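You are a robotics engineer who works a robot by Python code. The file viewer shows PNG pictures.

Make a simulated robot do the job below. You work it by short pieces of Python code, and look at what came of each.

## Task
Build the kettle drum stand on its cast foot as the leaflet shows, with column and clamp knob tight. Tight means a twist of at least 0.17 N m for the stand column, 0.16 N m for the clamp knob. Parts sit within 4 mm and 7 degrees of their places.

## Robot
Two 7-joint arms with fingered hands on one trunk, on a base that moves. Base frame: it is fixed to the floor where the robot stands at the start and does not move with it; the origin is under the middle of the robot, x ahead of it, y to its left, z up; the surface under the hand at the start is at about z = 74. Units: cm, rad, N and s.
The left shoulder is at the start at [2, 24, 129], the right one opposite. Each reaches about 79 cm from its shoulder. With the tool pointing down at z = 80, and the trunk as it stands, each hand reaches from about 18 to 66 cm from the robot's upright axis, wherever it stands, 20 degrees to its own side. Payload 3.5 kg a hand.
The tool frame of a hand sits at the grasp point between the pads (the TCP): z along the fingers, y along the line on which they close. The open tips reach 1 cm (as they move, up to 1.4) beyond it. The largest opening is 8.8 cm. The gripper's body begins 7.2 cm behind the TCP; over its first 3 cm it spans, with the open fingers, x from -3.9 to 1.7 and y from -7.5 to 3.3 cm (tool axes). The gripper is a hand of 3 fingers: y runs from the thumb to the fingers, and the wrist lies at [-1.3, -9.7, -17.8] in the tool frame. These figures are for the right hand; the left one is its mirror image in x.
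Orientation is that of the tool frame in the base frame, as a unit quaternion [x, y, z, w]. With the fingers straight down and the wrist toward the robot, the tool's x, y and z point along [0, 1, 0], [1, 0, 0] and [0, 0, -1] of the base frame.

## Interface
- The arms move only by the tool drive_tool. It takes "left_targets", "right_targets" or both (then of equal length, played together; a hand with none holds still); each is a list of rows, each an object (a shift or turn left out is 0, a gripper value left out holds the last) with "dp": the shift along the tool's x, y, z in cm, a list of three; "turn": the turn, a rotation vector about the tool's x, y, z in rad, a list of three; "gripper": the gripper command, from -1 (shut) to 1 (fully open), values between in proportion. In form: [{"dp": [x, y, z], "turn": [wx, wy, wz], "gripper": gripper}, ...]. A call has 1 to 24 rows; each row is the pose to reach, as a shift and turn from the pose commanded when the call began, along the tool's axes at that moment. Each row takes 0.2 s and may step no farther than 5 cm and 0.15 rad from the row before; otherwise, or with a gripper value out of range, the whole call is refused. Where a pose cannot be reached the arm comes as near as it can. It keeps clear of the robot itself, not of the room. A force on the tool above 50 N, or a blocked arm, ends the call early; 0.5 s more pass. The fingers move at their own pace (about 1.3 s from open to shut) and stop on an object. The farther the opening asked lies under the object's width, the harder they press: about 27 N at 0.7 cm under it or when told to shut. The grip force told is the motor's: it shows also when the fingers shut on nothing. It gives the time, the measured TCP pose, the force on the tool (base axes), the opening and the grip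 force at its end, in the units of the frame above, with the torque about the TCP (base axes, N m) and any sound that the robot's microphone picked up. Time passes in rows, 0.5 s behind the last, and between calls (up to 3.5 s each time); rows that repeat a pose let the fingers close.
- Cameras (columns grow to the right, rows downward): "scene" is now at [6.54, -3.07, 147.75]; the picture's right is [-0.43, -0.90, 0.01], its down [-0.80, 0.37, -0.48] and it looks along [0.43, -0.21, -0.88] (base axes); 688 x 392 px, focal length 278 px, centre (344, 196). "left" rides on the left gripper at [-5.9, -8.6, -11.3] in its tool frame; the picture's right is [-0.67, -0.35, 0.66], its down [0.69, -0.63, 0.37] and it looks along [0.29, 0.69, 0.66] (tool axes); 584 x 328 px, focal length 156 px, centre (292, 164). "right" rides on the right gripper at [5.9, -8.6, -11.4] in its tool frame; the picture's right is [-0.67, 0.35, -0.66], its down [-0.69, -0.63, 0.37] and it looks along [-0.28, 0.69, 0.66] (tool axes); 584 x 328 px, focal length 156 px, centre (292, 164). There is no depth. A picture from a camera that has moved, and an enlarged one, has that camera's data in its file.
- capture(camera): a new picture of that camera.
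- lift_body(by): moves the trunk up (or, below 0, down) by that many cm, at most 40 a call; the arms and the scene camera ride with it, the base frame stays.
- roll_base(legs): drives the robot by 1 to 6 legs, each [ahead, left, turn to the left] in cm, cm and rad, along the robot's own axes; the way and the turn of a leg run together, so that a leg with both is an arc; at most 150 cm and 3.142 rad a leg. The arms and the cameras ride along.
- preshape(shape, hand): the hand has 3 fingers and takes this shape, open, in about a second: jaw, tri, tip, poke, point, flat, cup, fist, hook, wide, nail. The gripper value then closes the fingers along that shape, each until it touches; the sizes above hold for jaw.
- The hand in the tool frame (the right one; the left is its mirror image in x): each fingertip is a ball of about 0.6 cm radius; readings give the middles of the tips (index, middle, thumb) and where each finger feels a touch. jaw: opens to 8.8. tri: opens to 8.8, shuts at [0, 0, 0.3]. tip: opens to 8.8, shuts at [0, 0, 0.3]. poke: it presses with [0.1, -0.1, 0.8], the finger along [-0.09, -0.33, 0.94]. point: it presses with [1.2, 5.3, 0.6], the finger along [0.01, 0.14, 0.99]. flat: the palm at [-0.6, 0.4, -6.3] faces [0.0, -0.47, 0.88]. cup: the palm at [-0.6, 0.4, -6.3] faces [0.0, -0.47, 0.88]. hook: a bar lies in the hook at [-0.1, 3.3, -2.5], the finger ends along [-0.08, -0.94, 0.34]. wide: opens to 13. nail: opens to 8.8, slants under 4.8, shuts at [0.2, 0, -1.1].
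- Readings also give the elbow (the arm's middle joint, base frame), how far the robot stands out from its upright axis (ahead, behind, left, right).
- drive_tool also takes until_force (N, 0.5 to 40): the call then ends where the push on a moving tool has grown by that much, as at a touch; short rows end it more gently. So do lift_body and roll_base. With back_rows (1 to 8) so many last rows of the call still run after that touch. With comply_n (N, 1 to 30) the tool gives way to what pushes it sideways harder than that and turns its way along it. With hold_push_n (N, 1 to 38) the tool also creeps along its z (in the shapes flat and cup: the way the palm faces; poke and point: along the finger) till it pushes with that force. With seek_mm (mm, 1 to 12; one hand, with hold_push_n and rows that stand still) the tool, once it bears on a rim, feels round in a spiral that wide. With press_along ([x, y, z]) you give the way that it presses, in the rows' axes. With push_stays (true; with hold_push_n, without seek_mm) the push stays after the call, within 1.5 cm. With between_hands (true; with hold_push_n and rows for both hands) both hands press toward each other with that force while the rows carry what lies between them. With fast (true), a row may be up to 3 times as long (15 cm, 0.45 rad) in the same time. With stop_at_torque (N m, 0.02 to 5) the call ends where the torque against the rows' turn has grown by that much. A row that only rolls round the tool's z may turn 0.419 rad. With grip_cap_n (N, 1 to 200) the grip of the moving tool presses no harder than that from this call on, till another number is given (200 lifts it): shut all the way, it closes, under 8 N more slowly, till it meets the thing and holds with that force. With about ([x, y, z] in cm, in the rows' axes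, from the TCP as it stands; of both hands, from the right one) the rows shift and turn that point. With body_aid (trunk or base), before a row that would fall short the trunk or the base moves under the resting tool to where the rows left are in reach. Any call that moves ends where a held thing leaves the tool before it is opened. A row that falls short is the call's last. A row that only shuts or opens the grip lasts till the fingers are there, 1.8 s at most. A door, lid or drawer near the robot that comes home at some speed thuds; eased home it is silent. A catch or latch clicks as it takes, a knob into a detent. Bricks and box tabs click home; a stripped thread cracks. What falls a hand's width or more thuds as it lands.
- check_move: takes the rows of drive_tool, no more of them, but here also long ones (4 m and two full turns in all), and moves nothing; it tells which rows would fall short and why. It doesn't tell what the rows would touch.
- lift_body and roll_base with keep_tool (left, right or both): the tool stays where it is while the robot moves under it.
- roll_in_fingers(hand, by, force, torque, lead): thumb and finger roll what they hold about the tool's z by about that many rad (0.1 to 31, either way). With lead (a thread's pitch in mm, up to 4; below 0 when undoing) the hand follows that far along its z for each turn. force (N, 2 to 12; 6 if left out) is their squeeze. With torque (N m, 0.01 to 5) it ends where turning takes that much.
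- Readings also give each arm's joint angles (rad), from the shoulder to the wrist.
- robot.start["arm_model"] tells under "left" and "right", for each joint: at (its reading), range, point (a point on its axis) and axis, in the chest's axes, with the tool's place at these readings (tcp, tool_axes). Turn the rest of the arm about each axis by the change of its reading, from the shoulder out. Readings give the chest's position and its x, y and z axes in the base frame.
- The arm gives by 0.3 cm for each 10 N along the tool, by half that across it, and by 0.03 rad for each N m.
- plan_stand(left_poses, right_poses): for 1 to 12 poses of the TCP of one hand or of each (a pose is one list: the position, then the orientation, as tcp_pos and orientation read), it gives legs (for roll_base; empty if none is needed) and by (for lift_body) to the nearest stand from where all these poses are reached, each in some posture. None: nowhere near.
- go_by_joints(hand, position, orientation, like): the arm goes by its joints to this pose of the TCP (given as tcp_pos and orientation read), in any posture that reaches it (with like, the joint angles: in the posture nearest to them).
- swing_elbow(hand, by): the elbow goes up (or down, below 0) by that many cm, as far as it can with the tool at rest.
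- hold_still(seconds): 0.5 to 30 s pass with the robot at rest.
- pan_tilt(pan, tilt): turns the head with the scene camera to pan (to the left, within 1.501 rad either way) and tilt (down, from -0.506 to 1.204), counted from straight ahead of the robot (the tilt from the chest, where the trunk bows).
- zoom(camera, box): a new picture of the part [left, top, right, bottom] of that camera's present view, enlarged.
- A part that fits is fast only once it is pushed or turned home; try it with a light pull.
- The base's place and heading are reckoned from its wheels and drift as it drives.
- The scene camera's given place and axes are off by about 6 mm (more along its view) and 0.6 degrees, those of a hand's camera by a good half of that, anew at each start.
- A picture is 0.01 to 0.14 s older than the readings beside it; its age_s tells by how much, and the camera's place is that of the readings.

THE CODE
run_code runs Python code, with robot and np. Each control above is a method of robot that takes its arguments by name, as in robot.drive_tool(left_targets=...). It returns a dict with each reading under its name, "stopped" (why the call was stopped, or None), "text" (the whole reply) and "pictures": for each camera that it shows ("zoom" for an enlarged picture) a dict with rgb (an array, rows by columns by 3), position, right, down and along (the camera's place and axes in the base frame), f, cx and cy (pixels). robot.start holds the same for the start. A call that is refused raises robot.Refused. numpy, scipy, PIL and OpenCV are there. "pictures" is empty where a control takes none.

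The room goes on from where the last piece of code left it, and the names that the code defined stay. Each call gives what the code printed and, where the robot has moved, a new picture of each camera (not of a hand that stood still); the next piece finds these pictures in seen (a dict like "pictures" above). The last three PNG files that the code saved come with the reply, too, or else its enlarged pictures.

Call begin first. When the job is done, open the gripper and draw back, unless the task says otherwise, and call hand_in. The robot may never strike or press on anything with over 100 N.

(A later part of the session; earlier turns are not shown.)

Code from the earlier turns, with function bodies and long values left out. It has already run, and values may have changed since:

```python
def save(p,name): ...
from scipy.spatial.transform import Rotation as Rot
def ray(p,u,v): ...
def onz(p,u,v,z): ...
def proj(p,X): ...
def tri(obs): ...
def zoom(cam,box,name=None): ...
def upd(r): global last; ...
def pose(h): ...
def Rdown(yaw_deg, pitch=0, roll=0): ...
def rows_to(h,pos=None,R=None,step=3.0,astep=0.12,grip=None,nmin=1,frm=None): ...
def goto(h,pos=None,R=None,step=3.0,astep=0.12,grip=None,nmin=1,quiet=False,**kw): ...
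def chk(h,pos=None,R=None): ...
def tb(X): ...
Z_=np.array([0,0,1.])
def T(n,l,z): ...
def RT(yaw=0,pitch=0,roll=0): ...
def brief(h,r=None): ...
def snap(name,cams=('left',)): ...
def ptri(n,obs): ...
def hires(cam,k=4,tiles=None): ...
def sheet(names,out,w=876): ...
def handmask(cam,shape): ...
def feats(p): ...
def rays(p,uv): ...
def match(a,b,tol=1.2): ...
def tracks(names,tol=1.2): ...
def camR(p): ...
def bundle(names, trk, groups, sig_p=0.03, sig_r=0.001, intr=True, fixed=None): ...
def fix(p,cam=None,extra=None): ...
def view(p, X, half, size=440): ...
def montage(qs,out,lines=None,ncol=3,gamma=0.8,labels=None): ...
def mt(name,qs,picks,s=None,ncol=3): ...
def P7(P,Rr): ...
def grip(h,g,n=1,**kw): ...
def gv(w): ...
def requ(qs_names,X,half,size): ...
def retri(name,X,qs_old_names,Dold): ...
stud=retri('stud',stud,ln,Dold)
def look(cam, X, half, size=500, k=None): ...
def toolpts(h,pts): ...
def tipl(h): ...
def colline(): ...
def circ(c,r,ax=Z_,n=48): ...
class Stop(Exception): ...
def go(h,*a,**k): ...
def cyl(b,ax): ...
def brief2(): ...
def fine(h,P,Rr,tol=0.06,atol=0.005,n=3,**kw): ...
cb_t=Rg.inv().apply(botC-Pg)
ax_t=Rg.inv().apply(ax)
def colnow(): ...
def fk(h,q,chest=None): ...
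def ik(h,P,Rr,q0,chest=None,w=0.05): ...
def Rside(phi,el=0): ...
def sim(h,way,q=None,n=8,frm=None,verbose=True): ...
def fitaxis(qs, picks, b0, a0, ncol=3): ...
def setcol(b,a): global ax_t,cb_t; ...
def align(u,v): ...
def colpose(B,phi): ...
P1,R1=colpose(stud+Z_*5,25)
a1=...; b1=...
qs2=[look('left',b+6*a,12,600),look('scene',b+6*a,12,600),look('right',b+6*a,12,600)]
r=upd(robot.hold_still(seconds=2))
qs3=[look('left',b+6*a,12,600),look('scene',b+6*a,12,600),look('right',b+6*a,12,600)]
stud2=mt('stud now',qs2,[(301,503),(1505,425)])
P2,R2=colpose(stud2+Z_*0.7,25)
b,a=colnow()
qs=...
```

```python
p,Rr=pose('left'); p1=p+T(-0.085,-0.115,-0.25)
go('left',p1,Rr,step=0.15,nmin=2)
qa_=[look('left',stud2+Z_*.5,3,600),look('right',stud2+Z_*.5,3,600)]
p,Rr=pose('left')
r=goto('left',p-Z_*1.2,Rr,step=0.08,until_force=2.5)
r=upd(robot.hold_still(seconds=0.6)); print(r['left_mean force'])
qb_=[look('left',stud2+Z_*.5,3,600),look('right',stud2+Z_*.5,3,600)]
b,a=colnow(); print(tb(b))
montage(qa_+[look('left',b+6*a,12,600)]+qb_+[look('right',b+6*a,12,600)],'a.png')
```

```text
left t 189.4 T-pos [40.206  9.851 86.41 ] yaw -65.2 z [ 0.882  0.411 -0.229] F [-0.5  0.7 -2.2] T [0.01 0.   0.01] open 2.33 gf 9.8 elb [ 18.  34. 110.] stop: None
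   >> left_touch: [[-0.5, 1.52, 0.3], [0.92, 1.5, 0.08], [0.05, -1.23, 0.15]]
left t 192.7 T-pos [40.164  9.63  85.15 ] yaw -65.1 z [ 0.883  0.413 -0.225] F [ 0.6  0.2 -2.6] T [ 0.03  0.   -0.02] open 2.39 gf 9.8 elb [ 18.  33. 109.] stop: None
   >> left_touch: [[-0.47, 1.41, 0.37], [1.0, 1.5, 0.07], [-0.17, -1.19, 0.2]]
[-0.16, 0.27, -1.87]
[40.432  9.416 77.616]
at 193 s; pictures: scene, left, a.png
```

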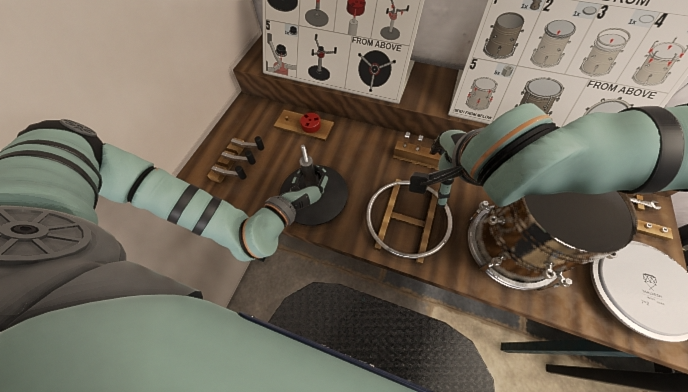

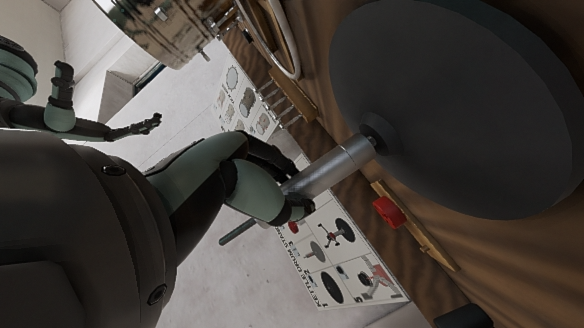

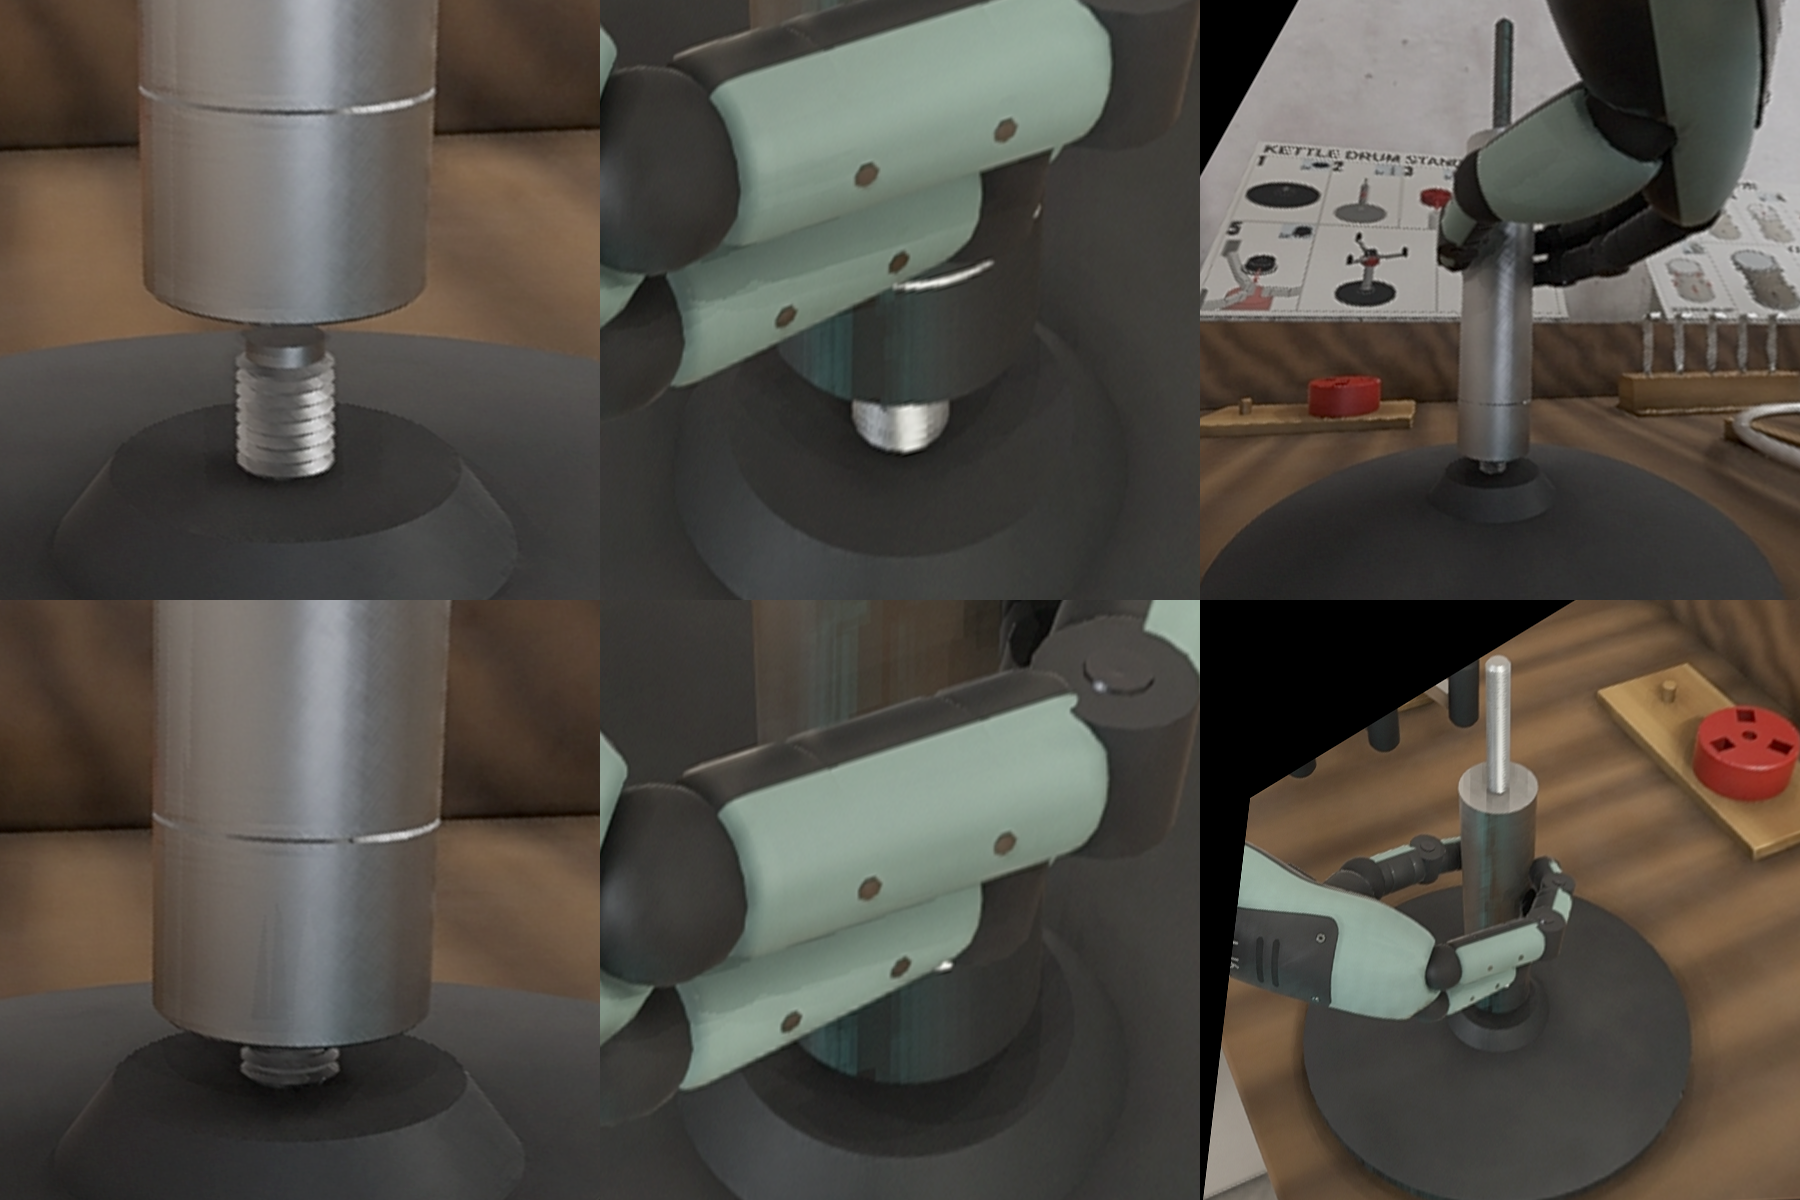

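```python
p,Rr=pose('left')
r=goto('left',p-Z_*0.9+T(0,0.05,0),Rr,step=0.06,until_force=3)
r=upd(robot.hold_still(seconds=0.6)); print(r['left_mean force']); brief('left',r)
b,a=colnow(); print(tb(b))
qs=[look('left',stud2+Z_*.5,3,600),look('left',b+6*a,12,600),look('right',b+6*a,12,600)]
montage(qs,'a.png',[np.array([stud2-Z_*2,stud2+Z_*16])])
```

```text
left t 194.7 T-pos [40.243  9.812 85.   ] yaw -65.1 z [ 0.882  0.413 -0.227] F [ 0.3  1.8 -0.3] T [0.   0.   0.03] open 2.39 gf 10.1 elb [ 18.  33. 109.] stop: stopped in row 4 (left hand): the force on the tool changed by as much as was asked; the commanded pose now lies on the row's line, as far along as the tool got
   >> left_touch: [[-0.47, 1.52, 0.35], [0.9, 1.49, 0.2], [0.01, -1.19, 0.21]]
[1.13, 2.05, -0.9]
left t 195.3 T-pos [40.224  9.804 85.01 ] yaw -65.1 z [ 0.882  0.413 -0.227] F [ 0.7  3.3 -1.2] T [-0.05  0.01 -0.01] open 2.39 gf 10.0 elb [ 19.  33. 109.] stop: None
   >> left_touch: [[-0.52, 1.43, 0.27], [0.91, 1.51, 0.27], [0.02, -1.16, 0.18]]
[40.479  9.595 77.476]
at 195 s; pictures: scene, a.png
```

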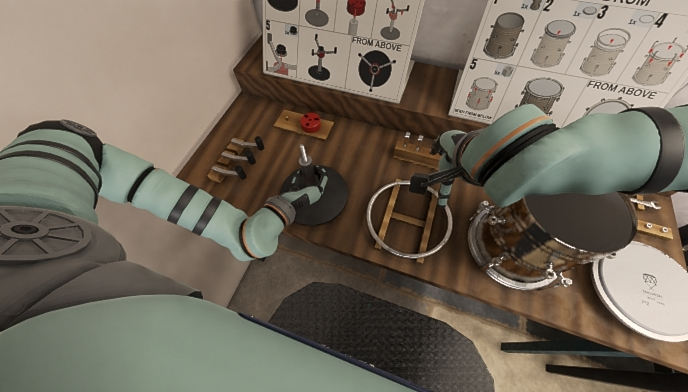

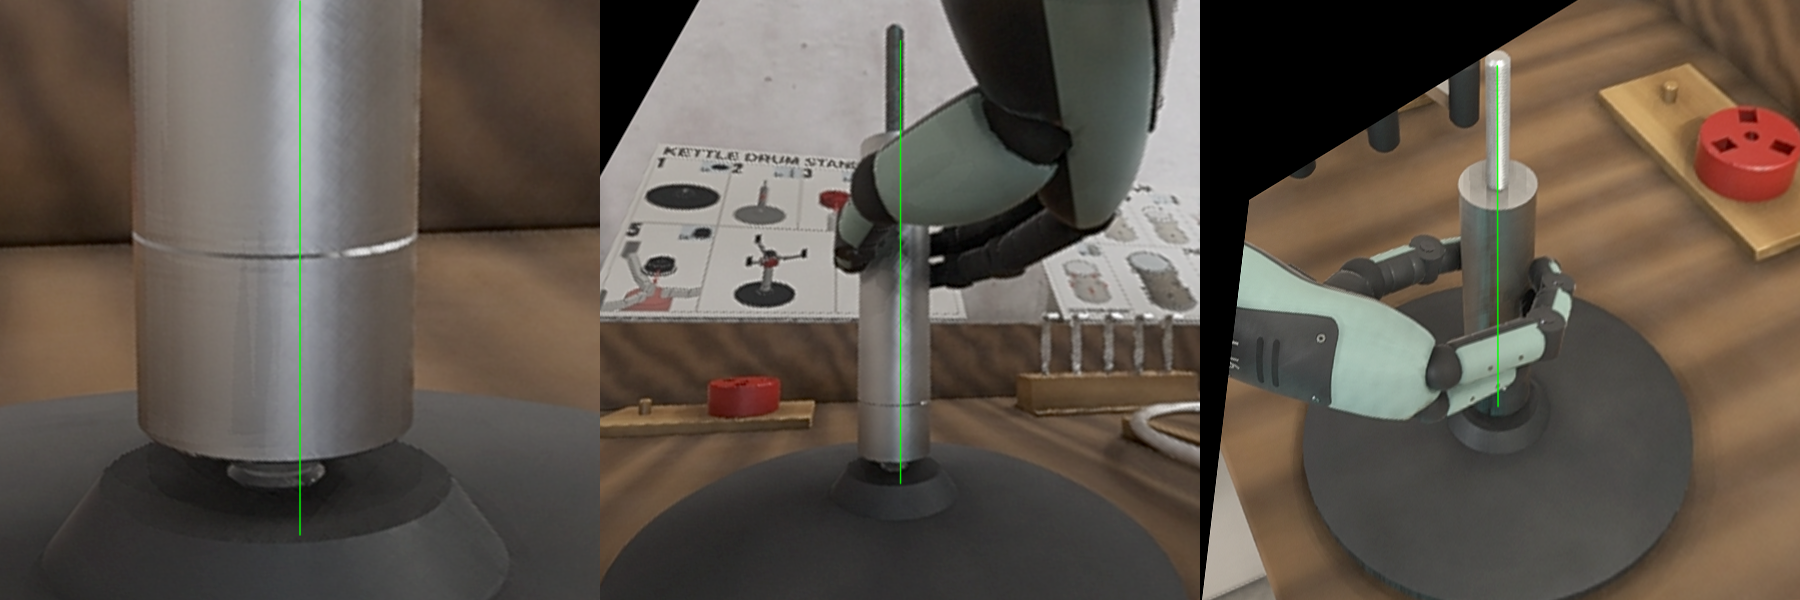

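```python
r=grip('left',gv(3.6)); r=upd(robot.hold_still(seconds=1)); brief('left',r); print(r['left_mean force'])
qs=[look('left',stud2+Z_*.5,3,600),look('left',b+6*a,12,600),look('right',b+6*a,12,600),look('scene',b+6*a,12,600)]
montage(qs,'a.png',[np.array([stud2-Z_*2,stud2+Z_*16])],ncol=2)
```

```text
left t 197.4 T-pos [40.158  9.671 85.09 ] yaw -65.1 z [ 0.882  0.413 -0.227] F [0.3 0.  1.1] T [-0.02  0.    0.  ] open 3.48 gf 0.1 elb [ 19.  33. 109.] stop: None
[-0.09, 0.03, -0.05]
at 197 s; pictures: scene, left, a.png
```

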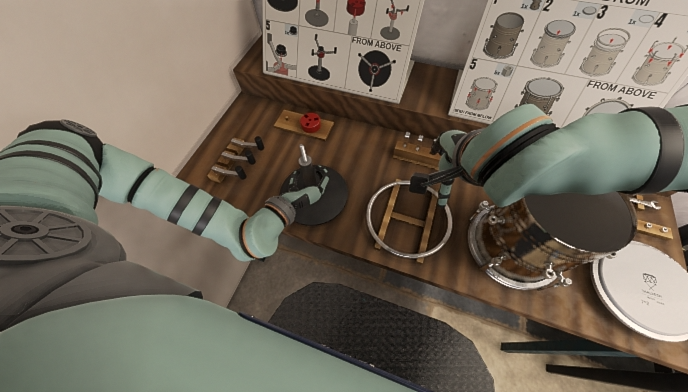

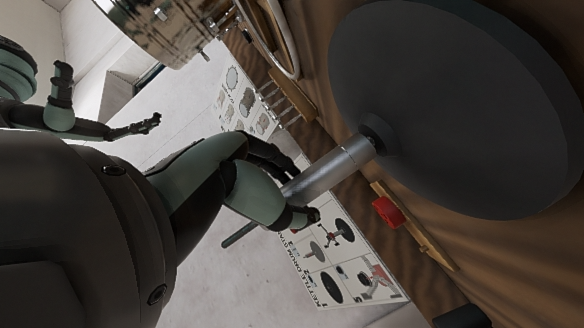

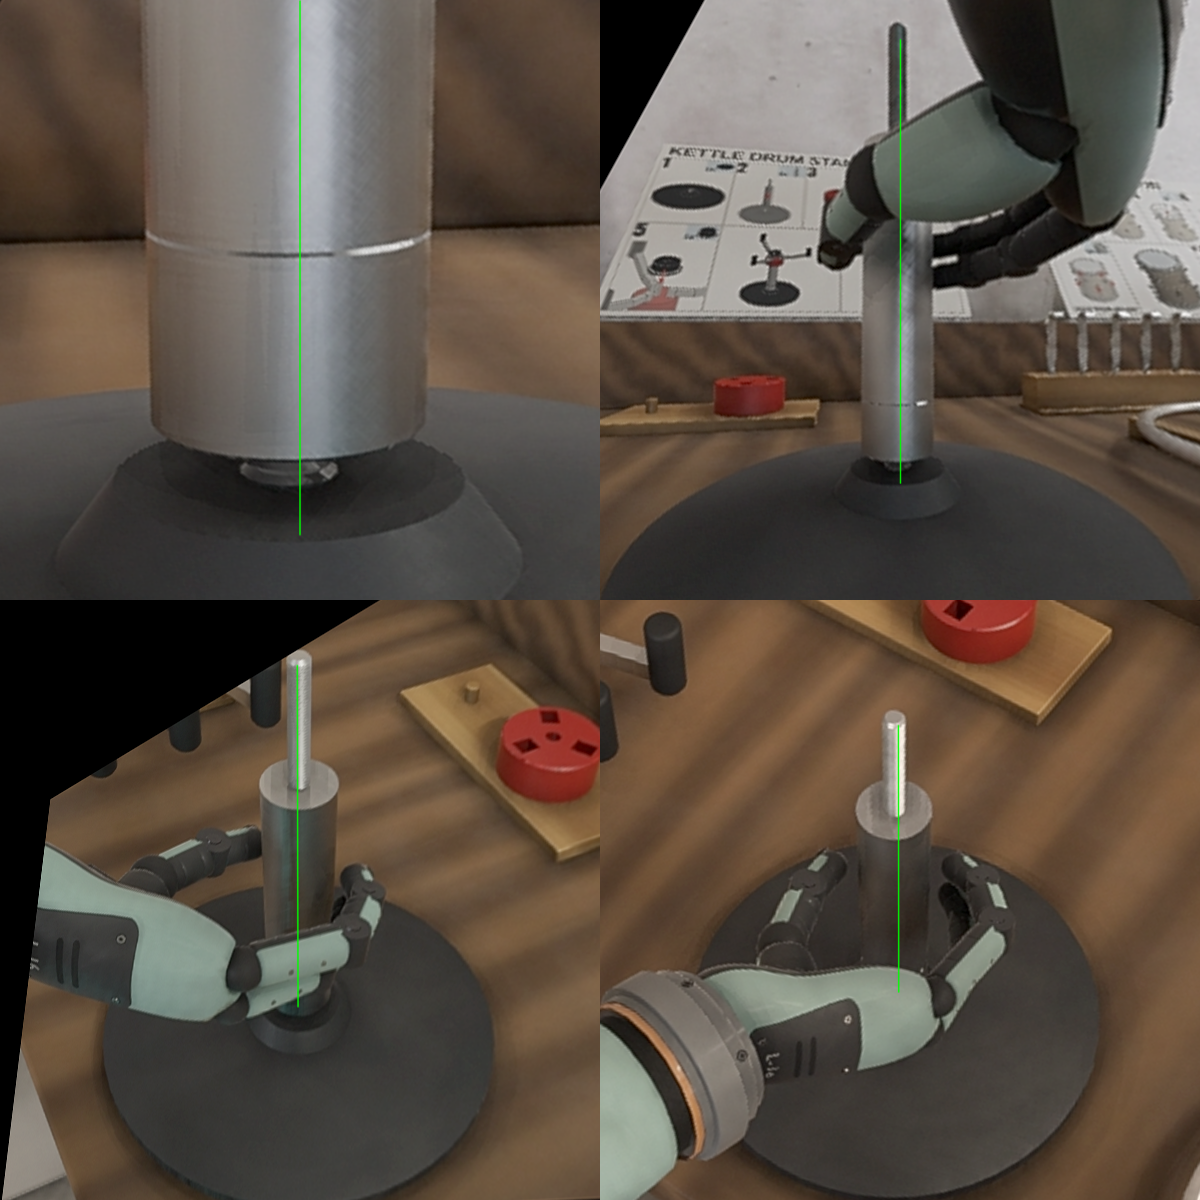

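```python
r=grip('left',1)
p,Rr=pose('left')
go('left',p+Z_*15,Rr,step=1.2,until_force=4); brief2()
q=sim('left',[(T(48,10,102),Rr),(T(48,10,102),RT(20)),(T(40.25,9.7,98),RT(20))],n=4)
```

```text
left t 208.5 T-pos [40.317  9.733 98.15 ] yaw -65.1 z [ 0.882  0.413 -0.227] F [-0.1  0.4  0.3] T [0.01 0.   0.01] open 7.98 gf 0.0 elb [ 18.  36. 118.] stop: None
   >> left hand out of reach, approached as far as the arm can: row 12 (row 12: joint 4 at its end (1 is at the shoulder); short by 0.8 cm and 0.0 rad)
   chest [ -0.3 -14.9 121. ] relb [ 34. -49. 123.] jl [0.89, 1.384, -1.663, 2.513, -0.318, -1.487, 0.958]
0.00 [ 1.08  1.38 -1.8   2.48 -0.26 -1.49  1.02] elb [ 20.  35. 120.] wr [ 23.  11. 105.] cam [27. 12. 96.]
0.00 [ 1.13  1.39 -1.78  2.45 -0.21 -1.43  1.01] elb [ 20.  35. 121.] wr [ 25.  11. 105.] cam [29. 13. 97.]
0.00 [ 1.18  1.39 -1.76  2.42 -0.18 -1.37  0.99] elb [ 21.  35. 122.] wr [ 27.  11. 106.] cam [31. 13. 98.]
0.00 [ 1.23  1.39 -1.74  2.38 -0.14 -1.31  0.97] elb [ 21.  35. 123.] wr [ 29.  12. 107.] cam [33. 13. 99.]
-- 0.0
0.00 [ 1.2   1.3  -1.55  2.4   0.33 -1.6   1.28] elb [ 23.  34. 121.] wr [ 30.   8. 110.] cam [ 33.   7. 101.]
0.00 [ 1.23  1.25 -1.4   2.36  0.77 -1.79  1.62] elb [ 24.  32. 121.] wr [ 32.   6. 114.] cam [ 35.   3. 105.]
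0.00 [ 1.28  1.25 -1.3   2.27  1.14 -1.81  1.92] elb [ 25.  32. 122.] wr [ 35.   6. 117.] cam [ 38.   1. 109.]
0.00 [ 1.3   1.29 -1.23  2.15  1.43 -1.71  2.12] elb [ 24.  33. 124.] wr [ 38.   8. 120.] cam [ 42.   2. 113.]
-- 109.91938493781286
0.00 [ 1.27  1.31 -1.25  2.23  1.4  -1.72  2.18] elb [ 24.  33. 123.] wr [ 37.   8. 119.] cam [ 40.   1. 112.]
0.00 [ 1.25  1.33 -1.26  2.3   1.37 -1.74  2.24] elb [ 23.  34. 123.] wr [ 35.   8. 118.] cam [ 38.   1. 111.]
0.00 [ 1.22  1.34 -1.28  2.37  1.34 -1.76  2.3 ] elb [ 23.  34. 123.] wr [ 33.   8. 117.] cam [ 36.   1. 110.]
0.00 [ 1.19  1.35 -1.3   2.43  1.3  -1.79  2.36] elb [ 22.  34. 122.] wr [ 31.   8. 116.] cam [ 34.   1. 109.]
-- 0.0
at 209 s; pictures: scene, left
```

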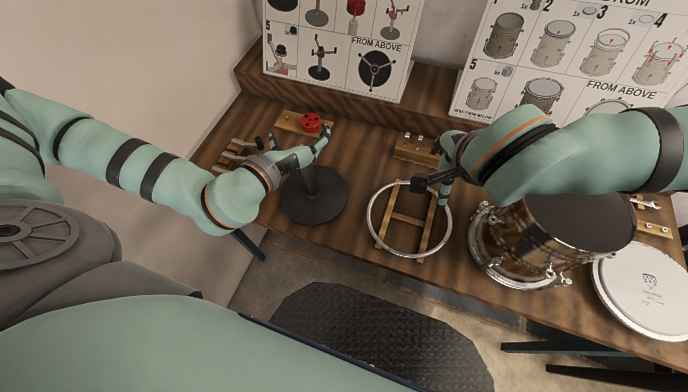

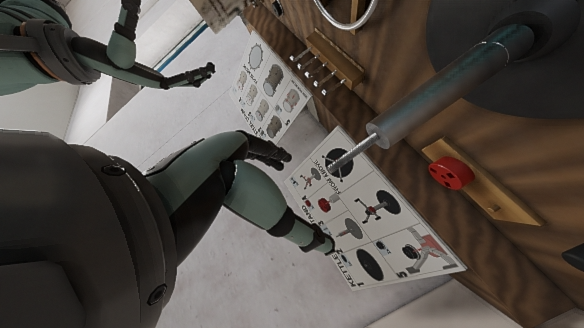

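```python
r=upd(robot.lift_body(by=11)); brief('left',r); brief2()
go('left',T(44,10,107),pose('left')[1],step=1.5)
go('left',T(44,10,105),RT(20),step=1.5,astep=0.09); brief2()
upd(robot.preshape(shape='tip',hand='left'))
go('left',T(40.25,9.7,99),RT(20),step=1.2,grip=gv(3.0)); brief2()
X=T(40.25,9.7,91)
qs=[look('left',X,6,600),look('scene',X,6,600),look('right',X,6,600)]
montage(qs,'a.png',[np.array([T(40.25,9.7,77),T(40.25,9.7,96)])])
```

```text
left t 212.7 T-pos [ 40.226   9.719 109.04 ] yaw -65.1 z [ 0.882  0.413 -0.229] F [ 0.5 -0.1  0.6] T [0.04 0.01 0.01] open 7.98 gf 0.0 elb [  7.  36. 119.] stop: None
   chest [ -2.4 -14.7 132.2] relb [ 32. -49. 134.] jl [0.159, 1.187, -0.831, 2.426, -0.309, -1.065, 0.4]
left t 214.0 T-pos [ 43.995  10.053 106.92 ] yaw -65.2 z [ 0.883  0.412 -0.227] F [0.3 0.1 0. ] T [-0.04 -0.01 -0.01] open 7.98 gf 0.1 elb [  9.  35. 118.] stop: None
left t 219.0 T-pos [ 44.079  10.032 105.18 ] yaw 19.9 z [-0.006 -0.004 -1.   ] F [ 0.3  0.9 -0.3] T [-0.03  0.02 -0.02] open 7.98 gf 0.1 elb [ 13.  14. 105.] stop: None
   chest [ -2.4 -14.9 132.4] relb [ 32. -49. 134.] jl [0.295, 0.202, -0.068, 2.126, 0.757, -2.288, 1.309]
left t 222.2 T-pos [40.238  9.606 99.14 ] yaw 20.4 z [ 0.004  0.    -1.   ] F [-0.2  0.6  0. ] T [-0.    0.01  0.01] open 2.93 gf 0.0 elb [  7.  17. 103.] stop: None
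   chest [ -2.4 -15.  132.4] relb [ 32. -49. 134.] jl [0.098, 0.295, -0.211, 2.161, 0.597, -2.023, 1.314]
at 222 s; pictures: scene, right, left, a.png
```

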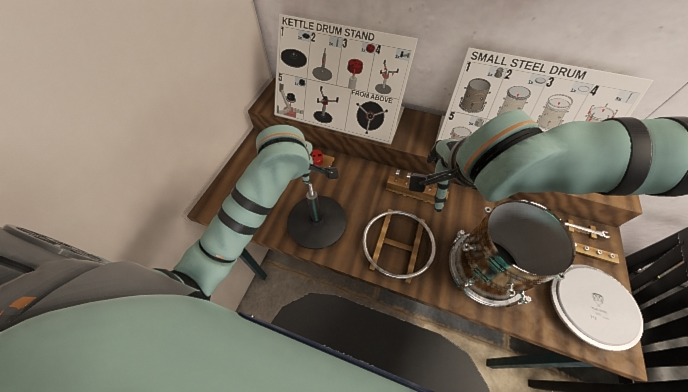

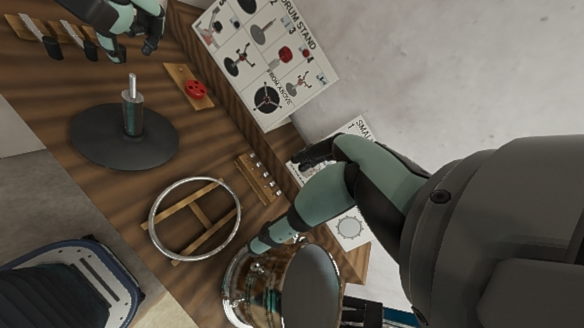

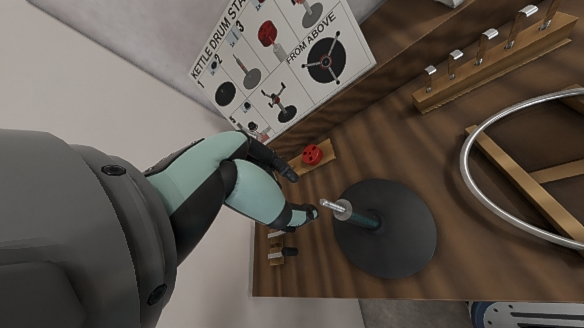

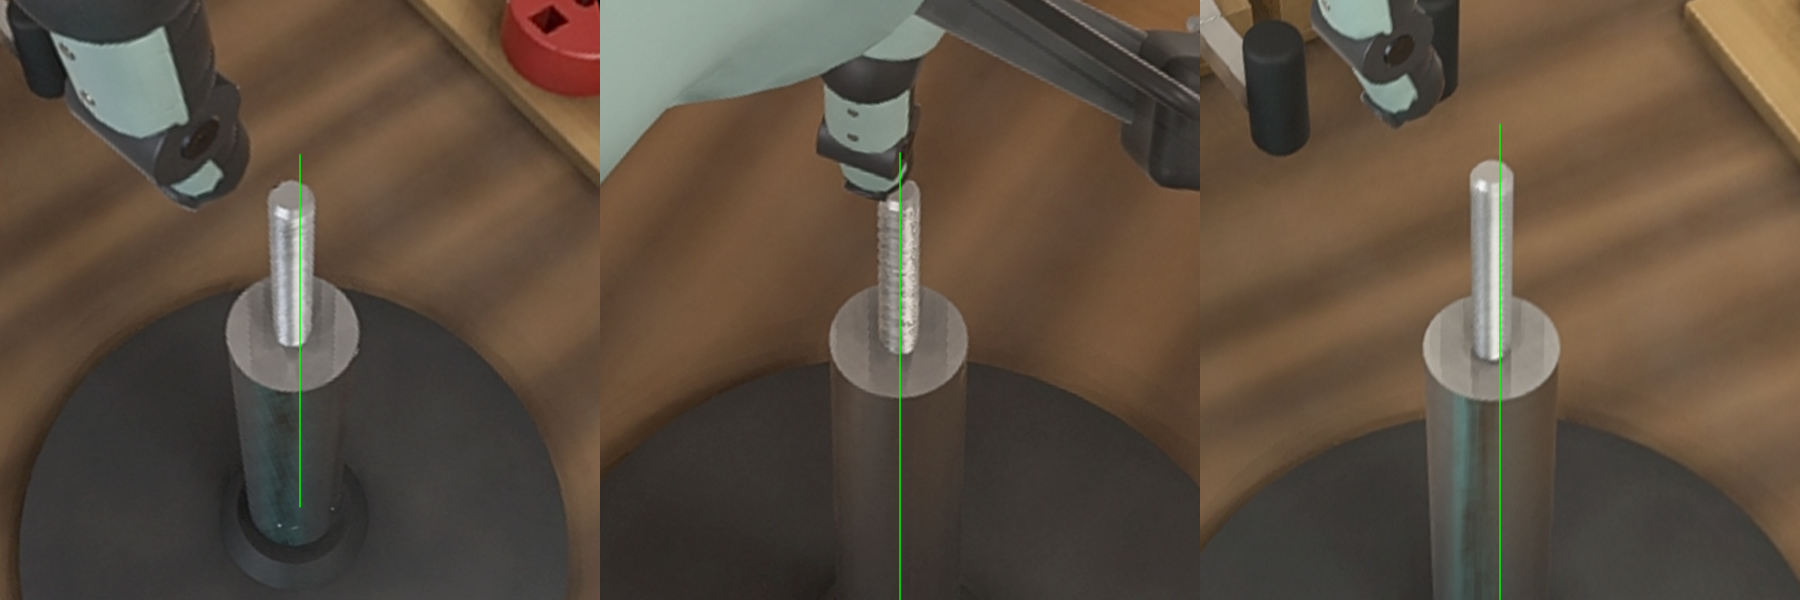

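```python
rt=mt('rodtop',qs,[(291,195),(1492,171)]); ct=mt('coltop',qs,[(293,332),(899,341),(1491,347)])
AX=(rt+ct)/2; AX[2]=0
def axp(z): return np.array([AX[0],AX[1],z])
go('left',axp(95.5),RT(20),step=1.0)
fine('left',axp(93.6),RT(20),until_force=3)
Xv=axp(86)
before=[look('scene',Xv,10,600),look('right',Xv,10,600),look('right',axp(77.5),3,600)]
r=upd(robot.roll_in_fingers(hand='left',by=6.3,force=5,torque=0.06,lead=1.5)); print(r['text'])
after=[look('scene',Xv,10,600),look('right',Xv,10,600),look('right',axp(77.5),3,600)]
montage(before+after,'a.png',[circ(axp(ct[2]),1.4)])
```

```text
rodtop [40.21  9.91 94.57] [0.01 0.01]
coltop [40.06  9.64 89.74] [0.05 0.05 0.06]
left t 223.5 T-pos [40.32   9.917 95.38 ] yaw 20.4 z [ 0.002 -0.001 -1.   ] F [-0.4  0.5  0.5] T [ 0.03  0.01 -0.03] open 2.92 gf 0.1 elb [  6.  18. 104.] stop: None
left t 227.2 T-pos [39.985  9.839 93.59 ] yaw 19.9 z [-0.002  0.001 -1.   ] F [-0.1  0.2  0.1] T [-0.01  0.02 -0.02] open 2.92 gf 0.1 elb [  5.  19. 104.] stop: None
t: 274.7
left_tcp_pos: [42.2, -4.06, 93.05]
left_orientation: [0.583, 0.812, 0.0, 0.004]
left_contact_force: [1.1, -0.8, 0.3]
left_torque: [-0.02, -0.02, -0.04]
left_opening: 2.39
left_gripper_force: 0.2
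left_shape: tip
left_fingertips: [[0.01, 1.85, 0.33], [0.82, -0.36, -3.99], [0.02, -1.94, 0.31]]
left_joint angles: [0.106, 0.377, -0.351, 1.967, 0.456, -1.977, 1.751]
left_elbow: [13.38, 15.37, 104.44]
right_tcp_pos: [29.2, -29.89, 111.02]
right_orientation: [0.746, 0.666, -0.001, -0.001]
right_contact_force: [-0.2, -0.2, -0.3]
right_torque: [0.0, 0.0, -0.02]
right_opening: 8.77
right_gripper_force: 0.2
right_shape: jaw
right_fingertips: [[0.52, 4.94, 0.15], [-0.91, 4.98, 0.31], [0.01, -4.95, 0.09]]
right_joint angles: [1.461, 0.731, -1.445, 2.213, 1.323, -1.681, 2.136]
right_elbow: [11.65, -57.24, 134.06]
trunk travel left (down, up): [-39.7, 5.8]
robot x, y, heading: [-5.4, -13.8, -0.371]
stands out: [44.6, 26.4, 40.9, 40.0]
chest position: [-7.69, -12.93, 132.29]
chest axes: [[0.9295, -0.3686, -0.0119], [0.3687, 0.9296, 0.0001], [0.011, -0.0045, 0.9999]]
head pan, tilt: [0.351, 0.998]
stops so far: 1
fingers rolled: 1.553
strokes: 2
stopped: it turns too hard, or the strokes slip, at about 0.01 N m
at 275 s; pictures: scene, left, a.png
```

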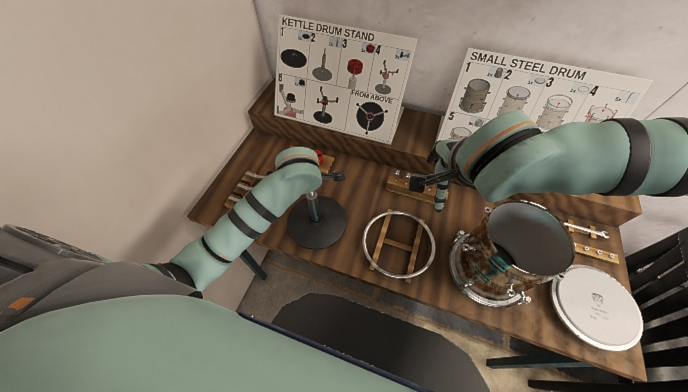

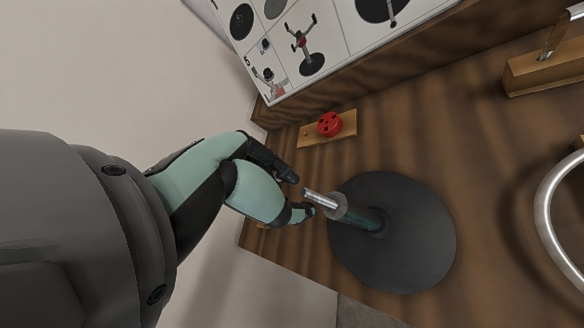

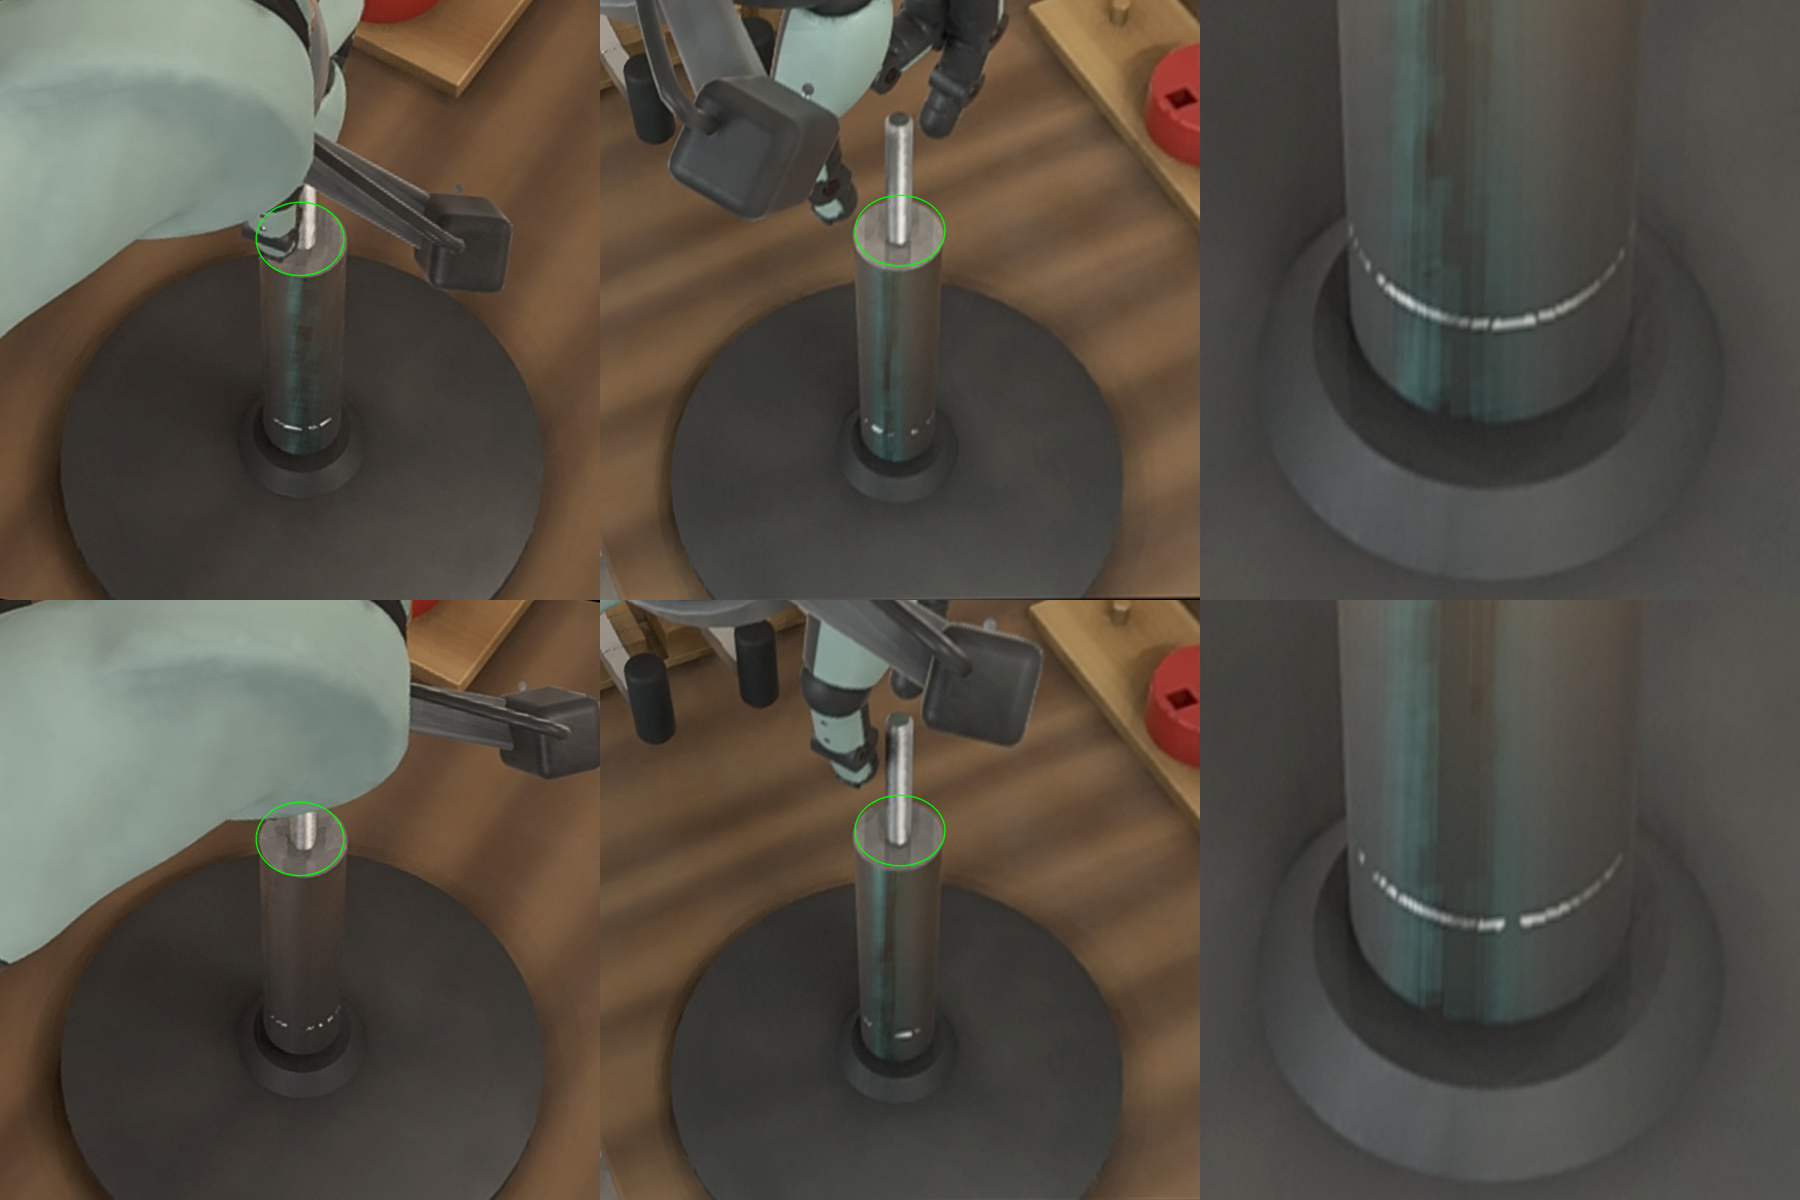

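```python
brief('left')
go('left',axp(98),RT(40),step=1.0)
upd(robot.preshape(shape='tri',hand='left'))
grip('left',gv(4.6))
q=sim('left',[(axp(89),RT(80)),(axp(89),RT(-10)),(axp(89),RT(-100)),(axp(89),RT(-160))],n=4)
```

```text
left t 274.7 T-pos [40.754 11.679 93.05 ] yaw 40.1 z [ 0.008 -0.002 -1.   ] F [ 1.3 -0.3  0.3] T [-0.01 -0.03 -0.04] open 2.39 gf 0.2 elb [  7.  19. 104.] stop: it turns too hard, or the strokes slip, at about 0.01 N m
   >> stopped: it turns too hard, or the strokes slip, at about 0.01 N m
left t 276.2 T-pos [40.198  9.762 97.94 ] yaw 39.9 z [-0.001  0.004 -1.   ] F [ 0.3  0.2 -0.5] T [0.01 0.   0.02] open 2.39 gf 0.0 elb [  8.  16. 103.] stop: None
0.00 [ 0.14  0.19 -0.3   1.98  0.41 -2.25  1.89] elb [  8.  14. 103.] wr [ 33.   3. 113.] cam [ 39.  -1. 107.]
0.00 [ 0.15  0.12 -0.29  1.88  0.32 -2.26  2.03] elb [  9.  12. 103.] wr [ 34.   2. 111.] cam [ 41.  -1. 105.]
0.00 [ 0.16  0.05 -0.25  1.76  0.24 -2.27  2.17] elb [  9.  10. 103.] wr [ 36.   1. 109.] cam [ 43.  -0. 103.]
0.00 [ 0.19 -0.02 -0.2   1.63  0.17 -2.27  2.32] elb [ 10.   8. 103.] wr [ 37.   0. 107.] cam [ 44.   0. 100.]
-- 40.12307902077652
0.00 [ 0.13  0.2  -0.37  1.77  0.29 -2.07  2.05] elb [  8.  14. 103.] wr [ 34.   2. 107.] cam [ 40.  -1. 100.]
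0.00 [ 0.11  0.44 -0.5   1.87  0.4  -1.8   1.76] elb [  7.  21. 105.] wr [ 31.   5. 107.] cam [ 36.   0. 100.]
0.00 [ 0.13  0.67 -0.59  1.92  0.5  -1.46  1.44] elb [  8.  26. 108.] wr [ 30.   9. 107.] cam [ 33.   2. 100.]
0.00 [ 0.19  0.86 -0.69  1.9   0.64 -1.1   1.04] elb [  9.  31. 112.] wr [ 31.  13. 107.] cam [ 31.   5. 100.]
-- 90.00000000000001
0.00 [ 0.32  1.01 -0.84  1.83  0.93 -0.77  0.51] elb [ 12.  33. 116.] wr [ 33.  16. 107.] cam [ 30.   9. 100.]
0.00 [ 0.38  1.01 -0.84  1.7   1.49 -0.77 -0.28] elb [ 13.  33. 117.] wr [ 36.  18. 107.] cam [ 30.  13. 100.]
0.00 [ 0.44  0.94 -0.79  1.54  1.88 -1.06 -0.8 ] elb [ 15.  31. 116.] wr [ 39.  20. 107.] cam [ 33.  17. 100.]
0.00 [ 0.54  0.87 -0.81  1.37  2.1  -1.39 -1.11] elb [ 18.  29. 116.] wr [ 43.  19. 107.] cam [ 36.  19. 100.]
-- 89.99999999999999
0.00 [ 0.62  0.81 -0.85  1.27  2.19 -1.59 -1.26] elb [ 20.  28. 116.] wr [ 45.  18. 107.] cam [ 38.  20. 100.]
0.00 [ 0.7   0.76 -0.9   1.17  2.25 -1.78 -1.39] elb [ 22.  26. 116.] wr [ 47.  16. 107.] cam [ 41.  20. 100.]
0.00 [ 0.76  0.7  -0.96  1.1   2.29 -1.95 -1.51] elb [ 24.  24. 117.] wr [ 49.  14. 107.] cam [ 44.  20. 100.]
0.00 [ 0.81  0.65 -1.01  1.06  2.3  -2.1  -1.62] elb [ 25.  22. 117.] wr [ 50.  12. 107.] cam [ 46.  18. 100.]
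-- 60.00000000000001
at 279 s; pictures: scene, left
```

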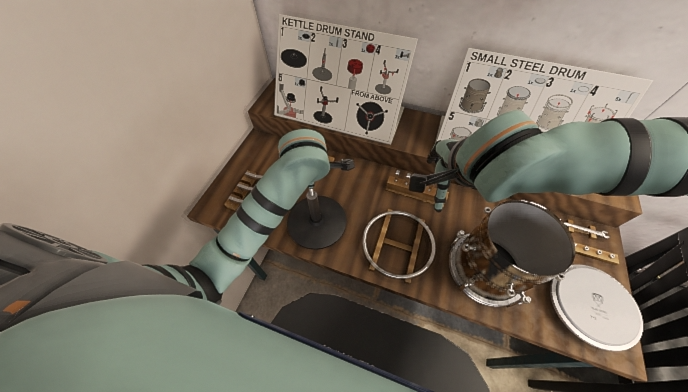

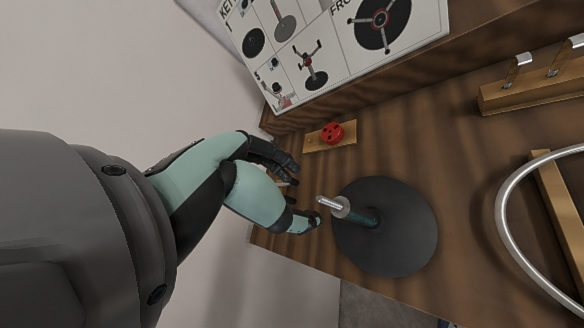

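```python
qs=[]
for yw in (-80,0,75):
    go('left',axp(97),RT(yw),step=1,astep=0.14)
    qs.append(look('left',axp(91.5),5,600))
montage(qs,'a.png',[np.array([axp(77),axp(96)])])
```

```text
left t 282.1 T-pos [39.988  9.776 97.05 ] yaw -80.1 z [ 0.    -0.008 -1.   ] F [ 0.5 -0.1 -0.4] T [ 0.02 -0.02 -0.02] open 4.55 gf 0.0 elb [ 13.  32. 116.] stop: None
left t 284.5 T-pos [40.332  9.75  96.99 ] yaw 0.1 z [ 0.002  0.003 -1.   ] F [1.1 1.1 0.5] T [0.   0.02 0.  ] open 4.55 gf 0.0 elb [  8.  28. 109.] stop: None
left t 286.8 T-pos [40.065  9.634 97.09 ] yaw 75.1 z [-0.002  0.002 -1.   ] F [ 0.4 -0.1  0. ] T [0.02 0.01 0.  ] open 4.55 gf 0.2 elb [ 11.   6. 103.] stop: None
at 287 s; pictures: scene, left, a.png
```

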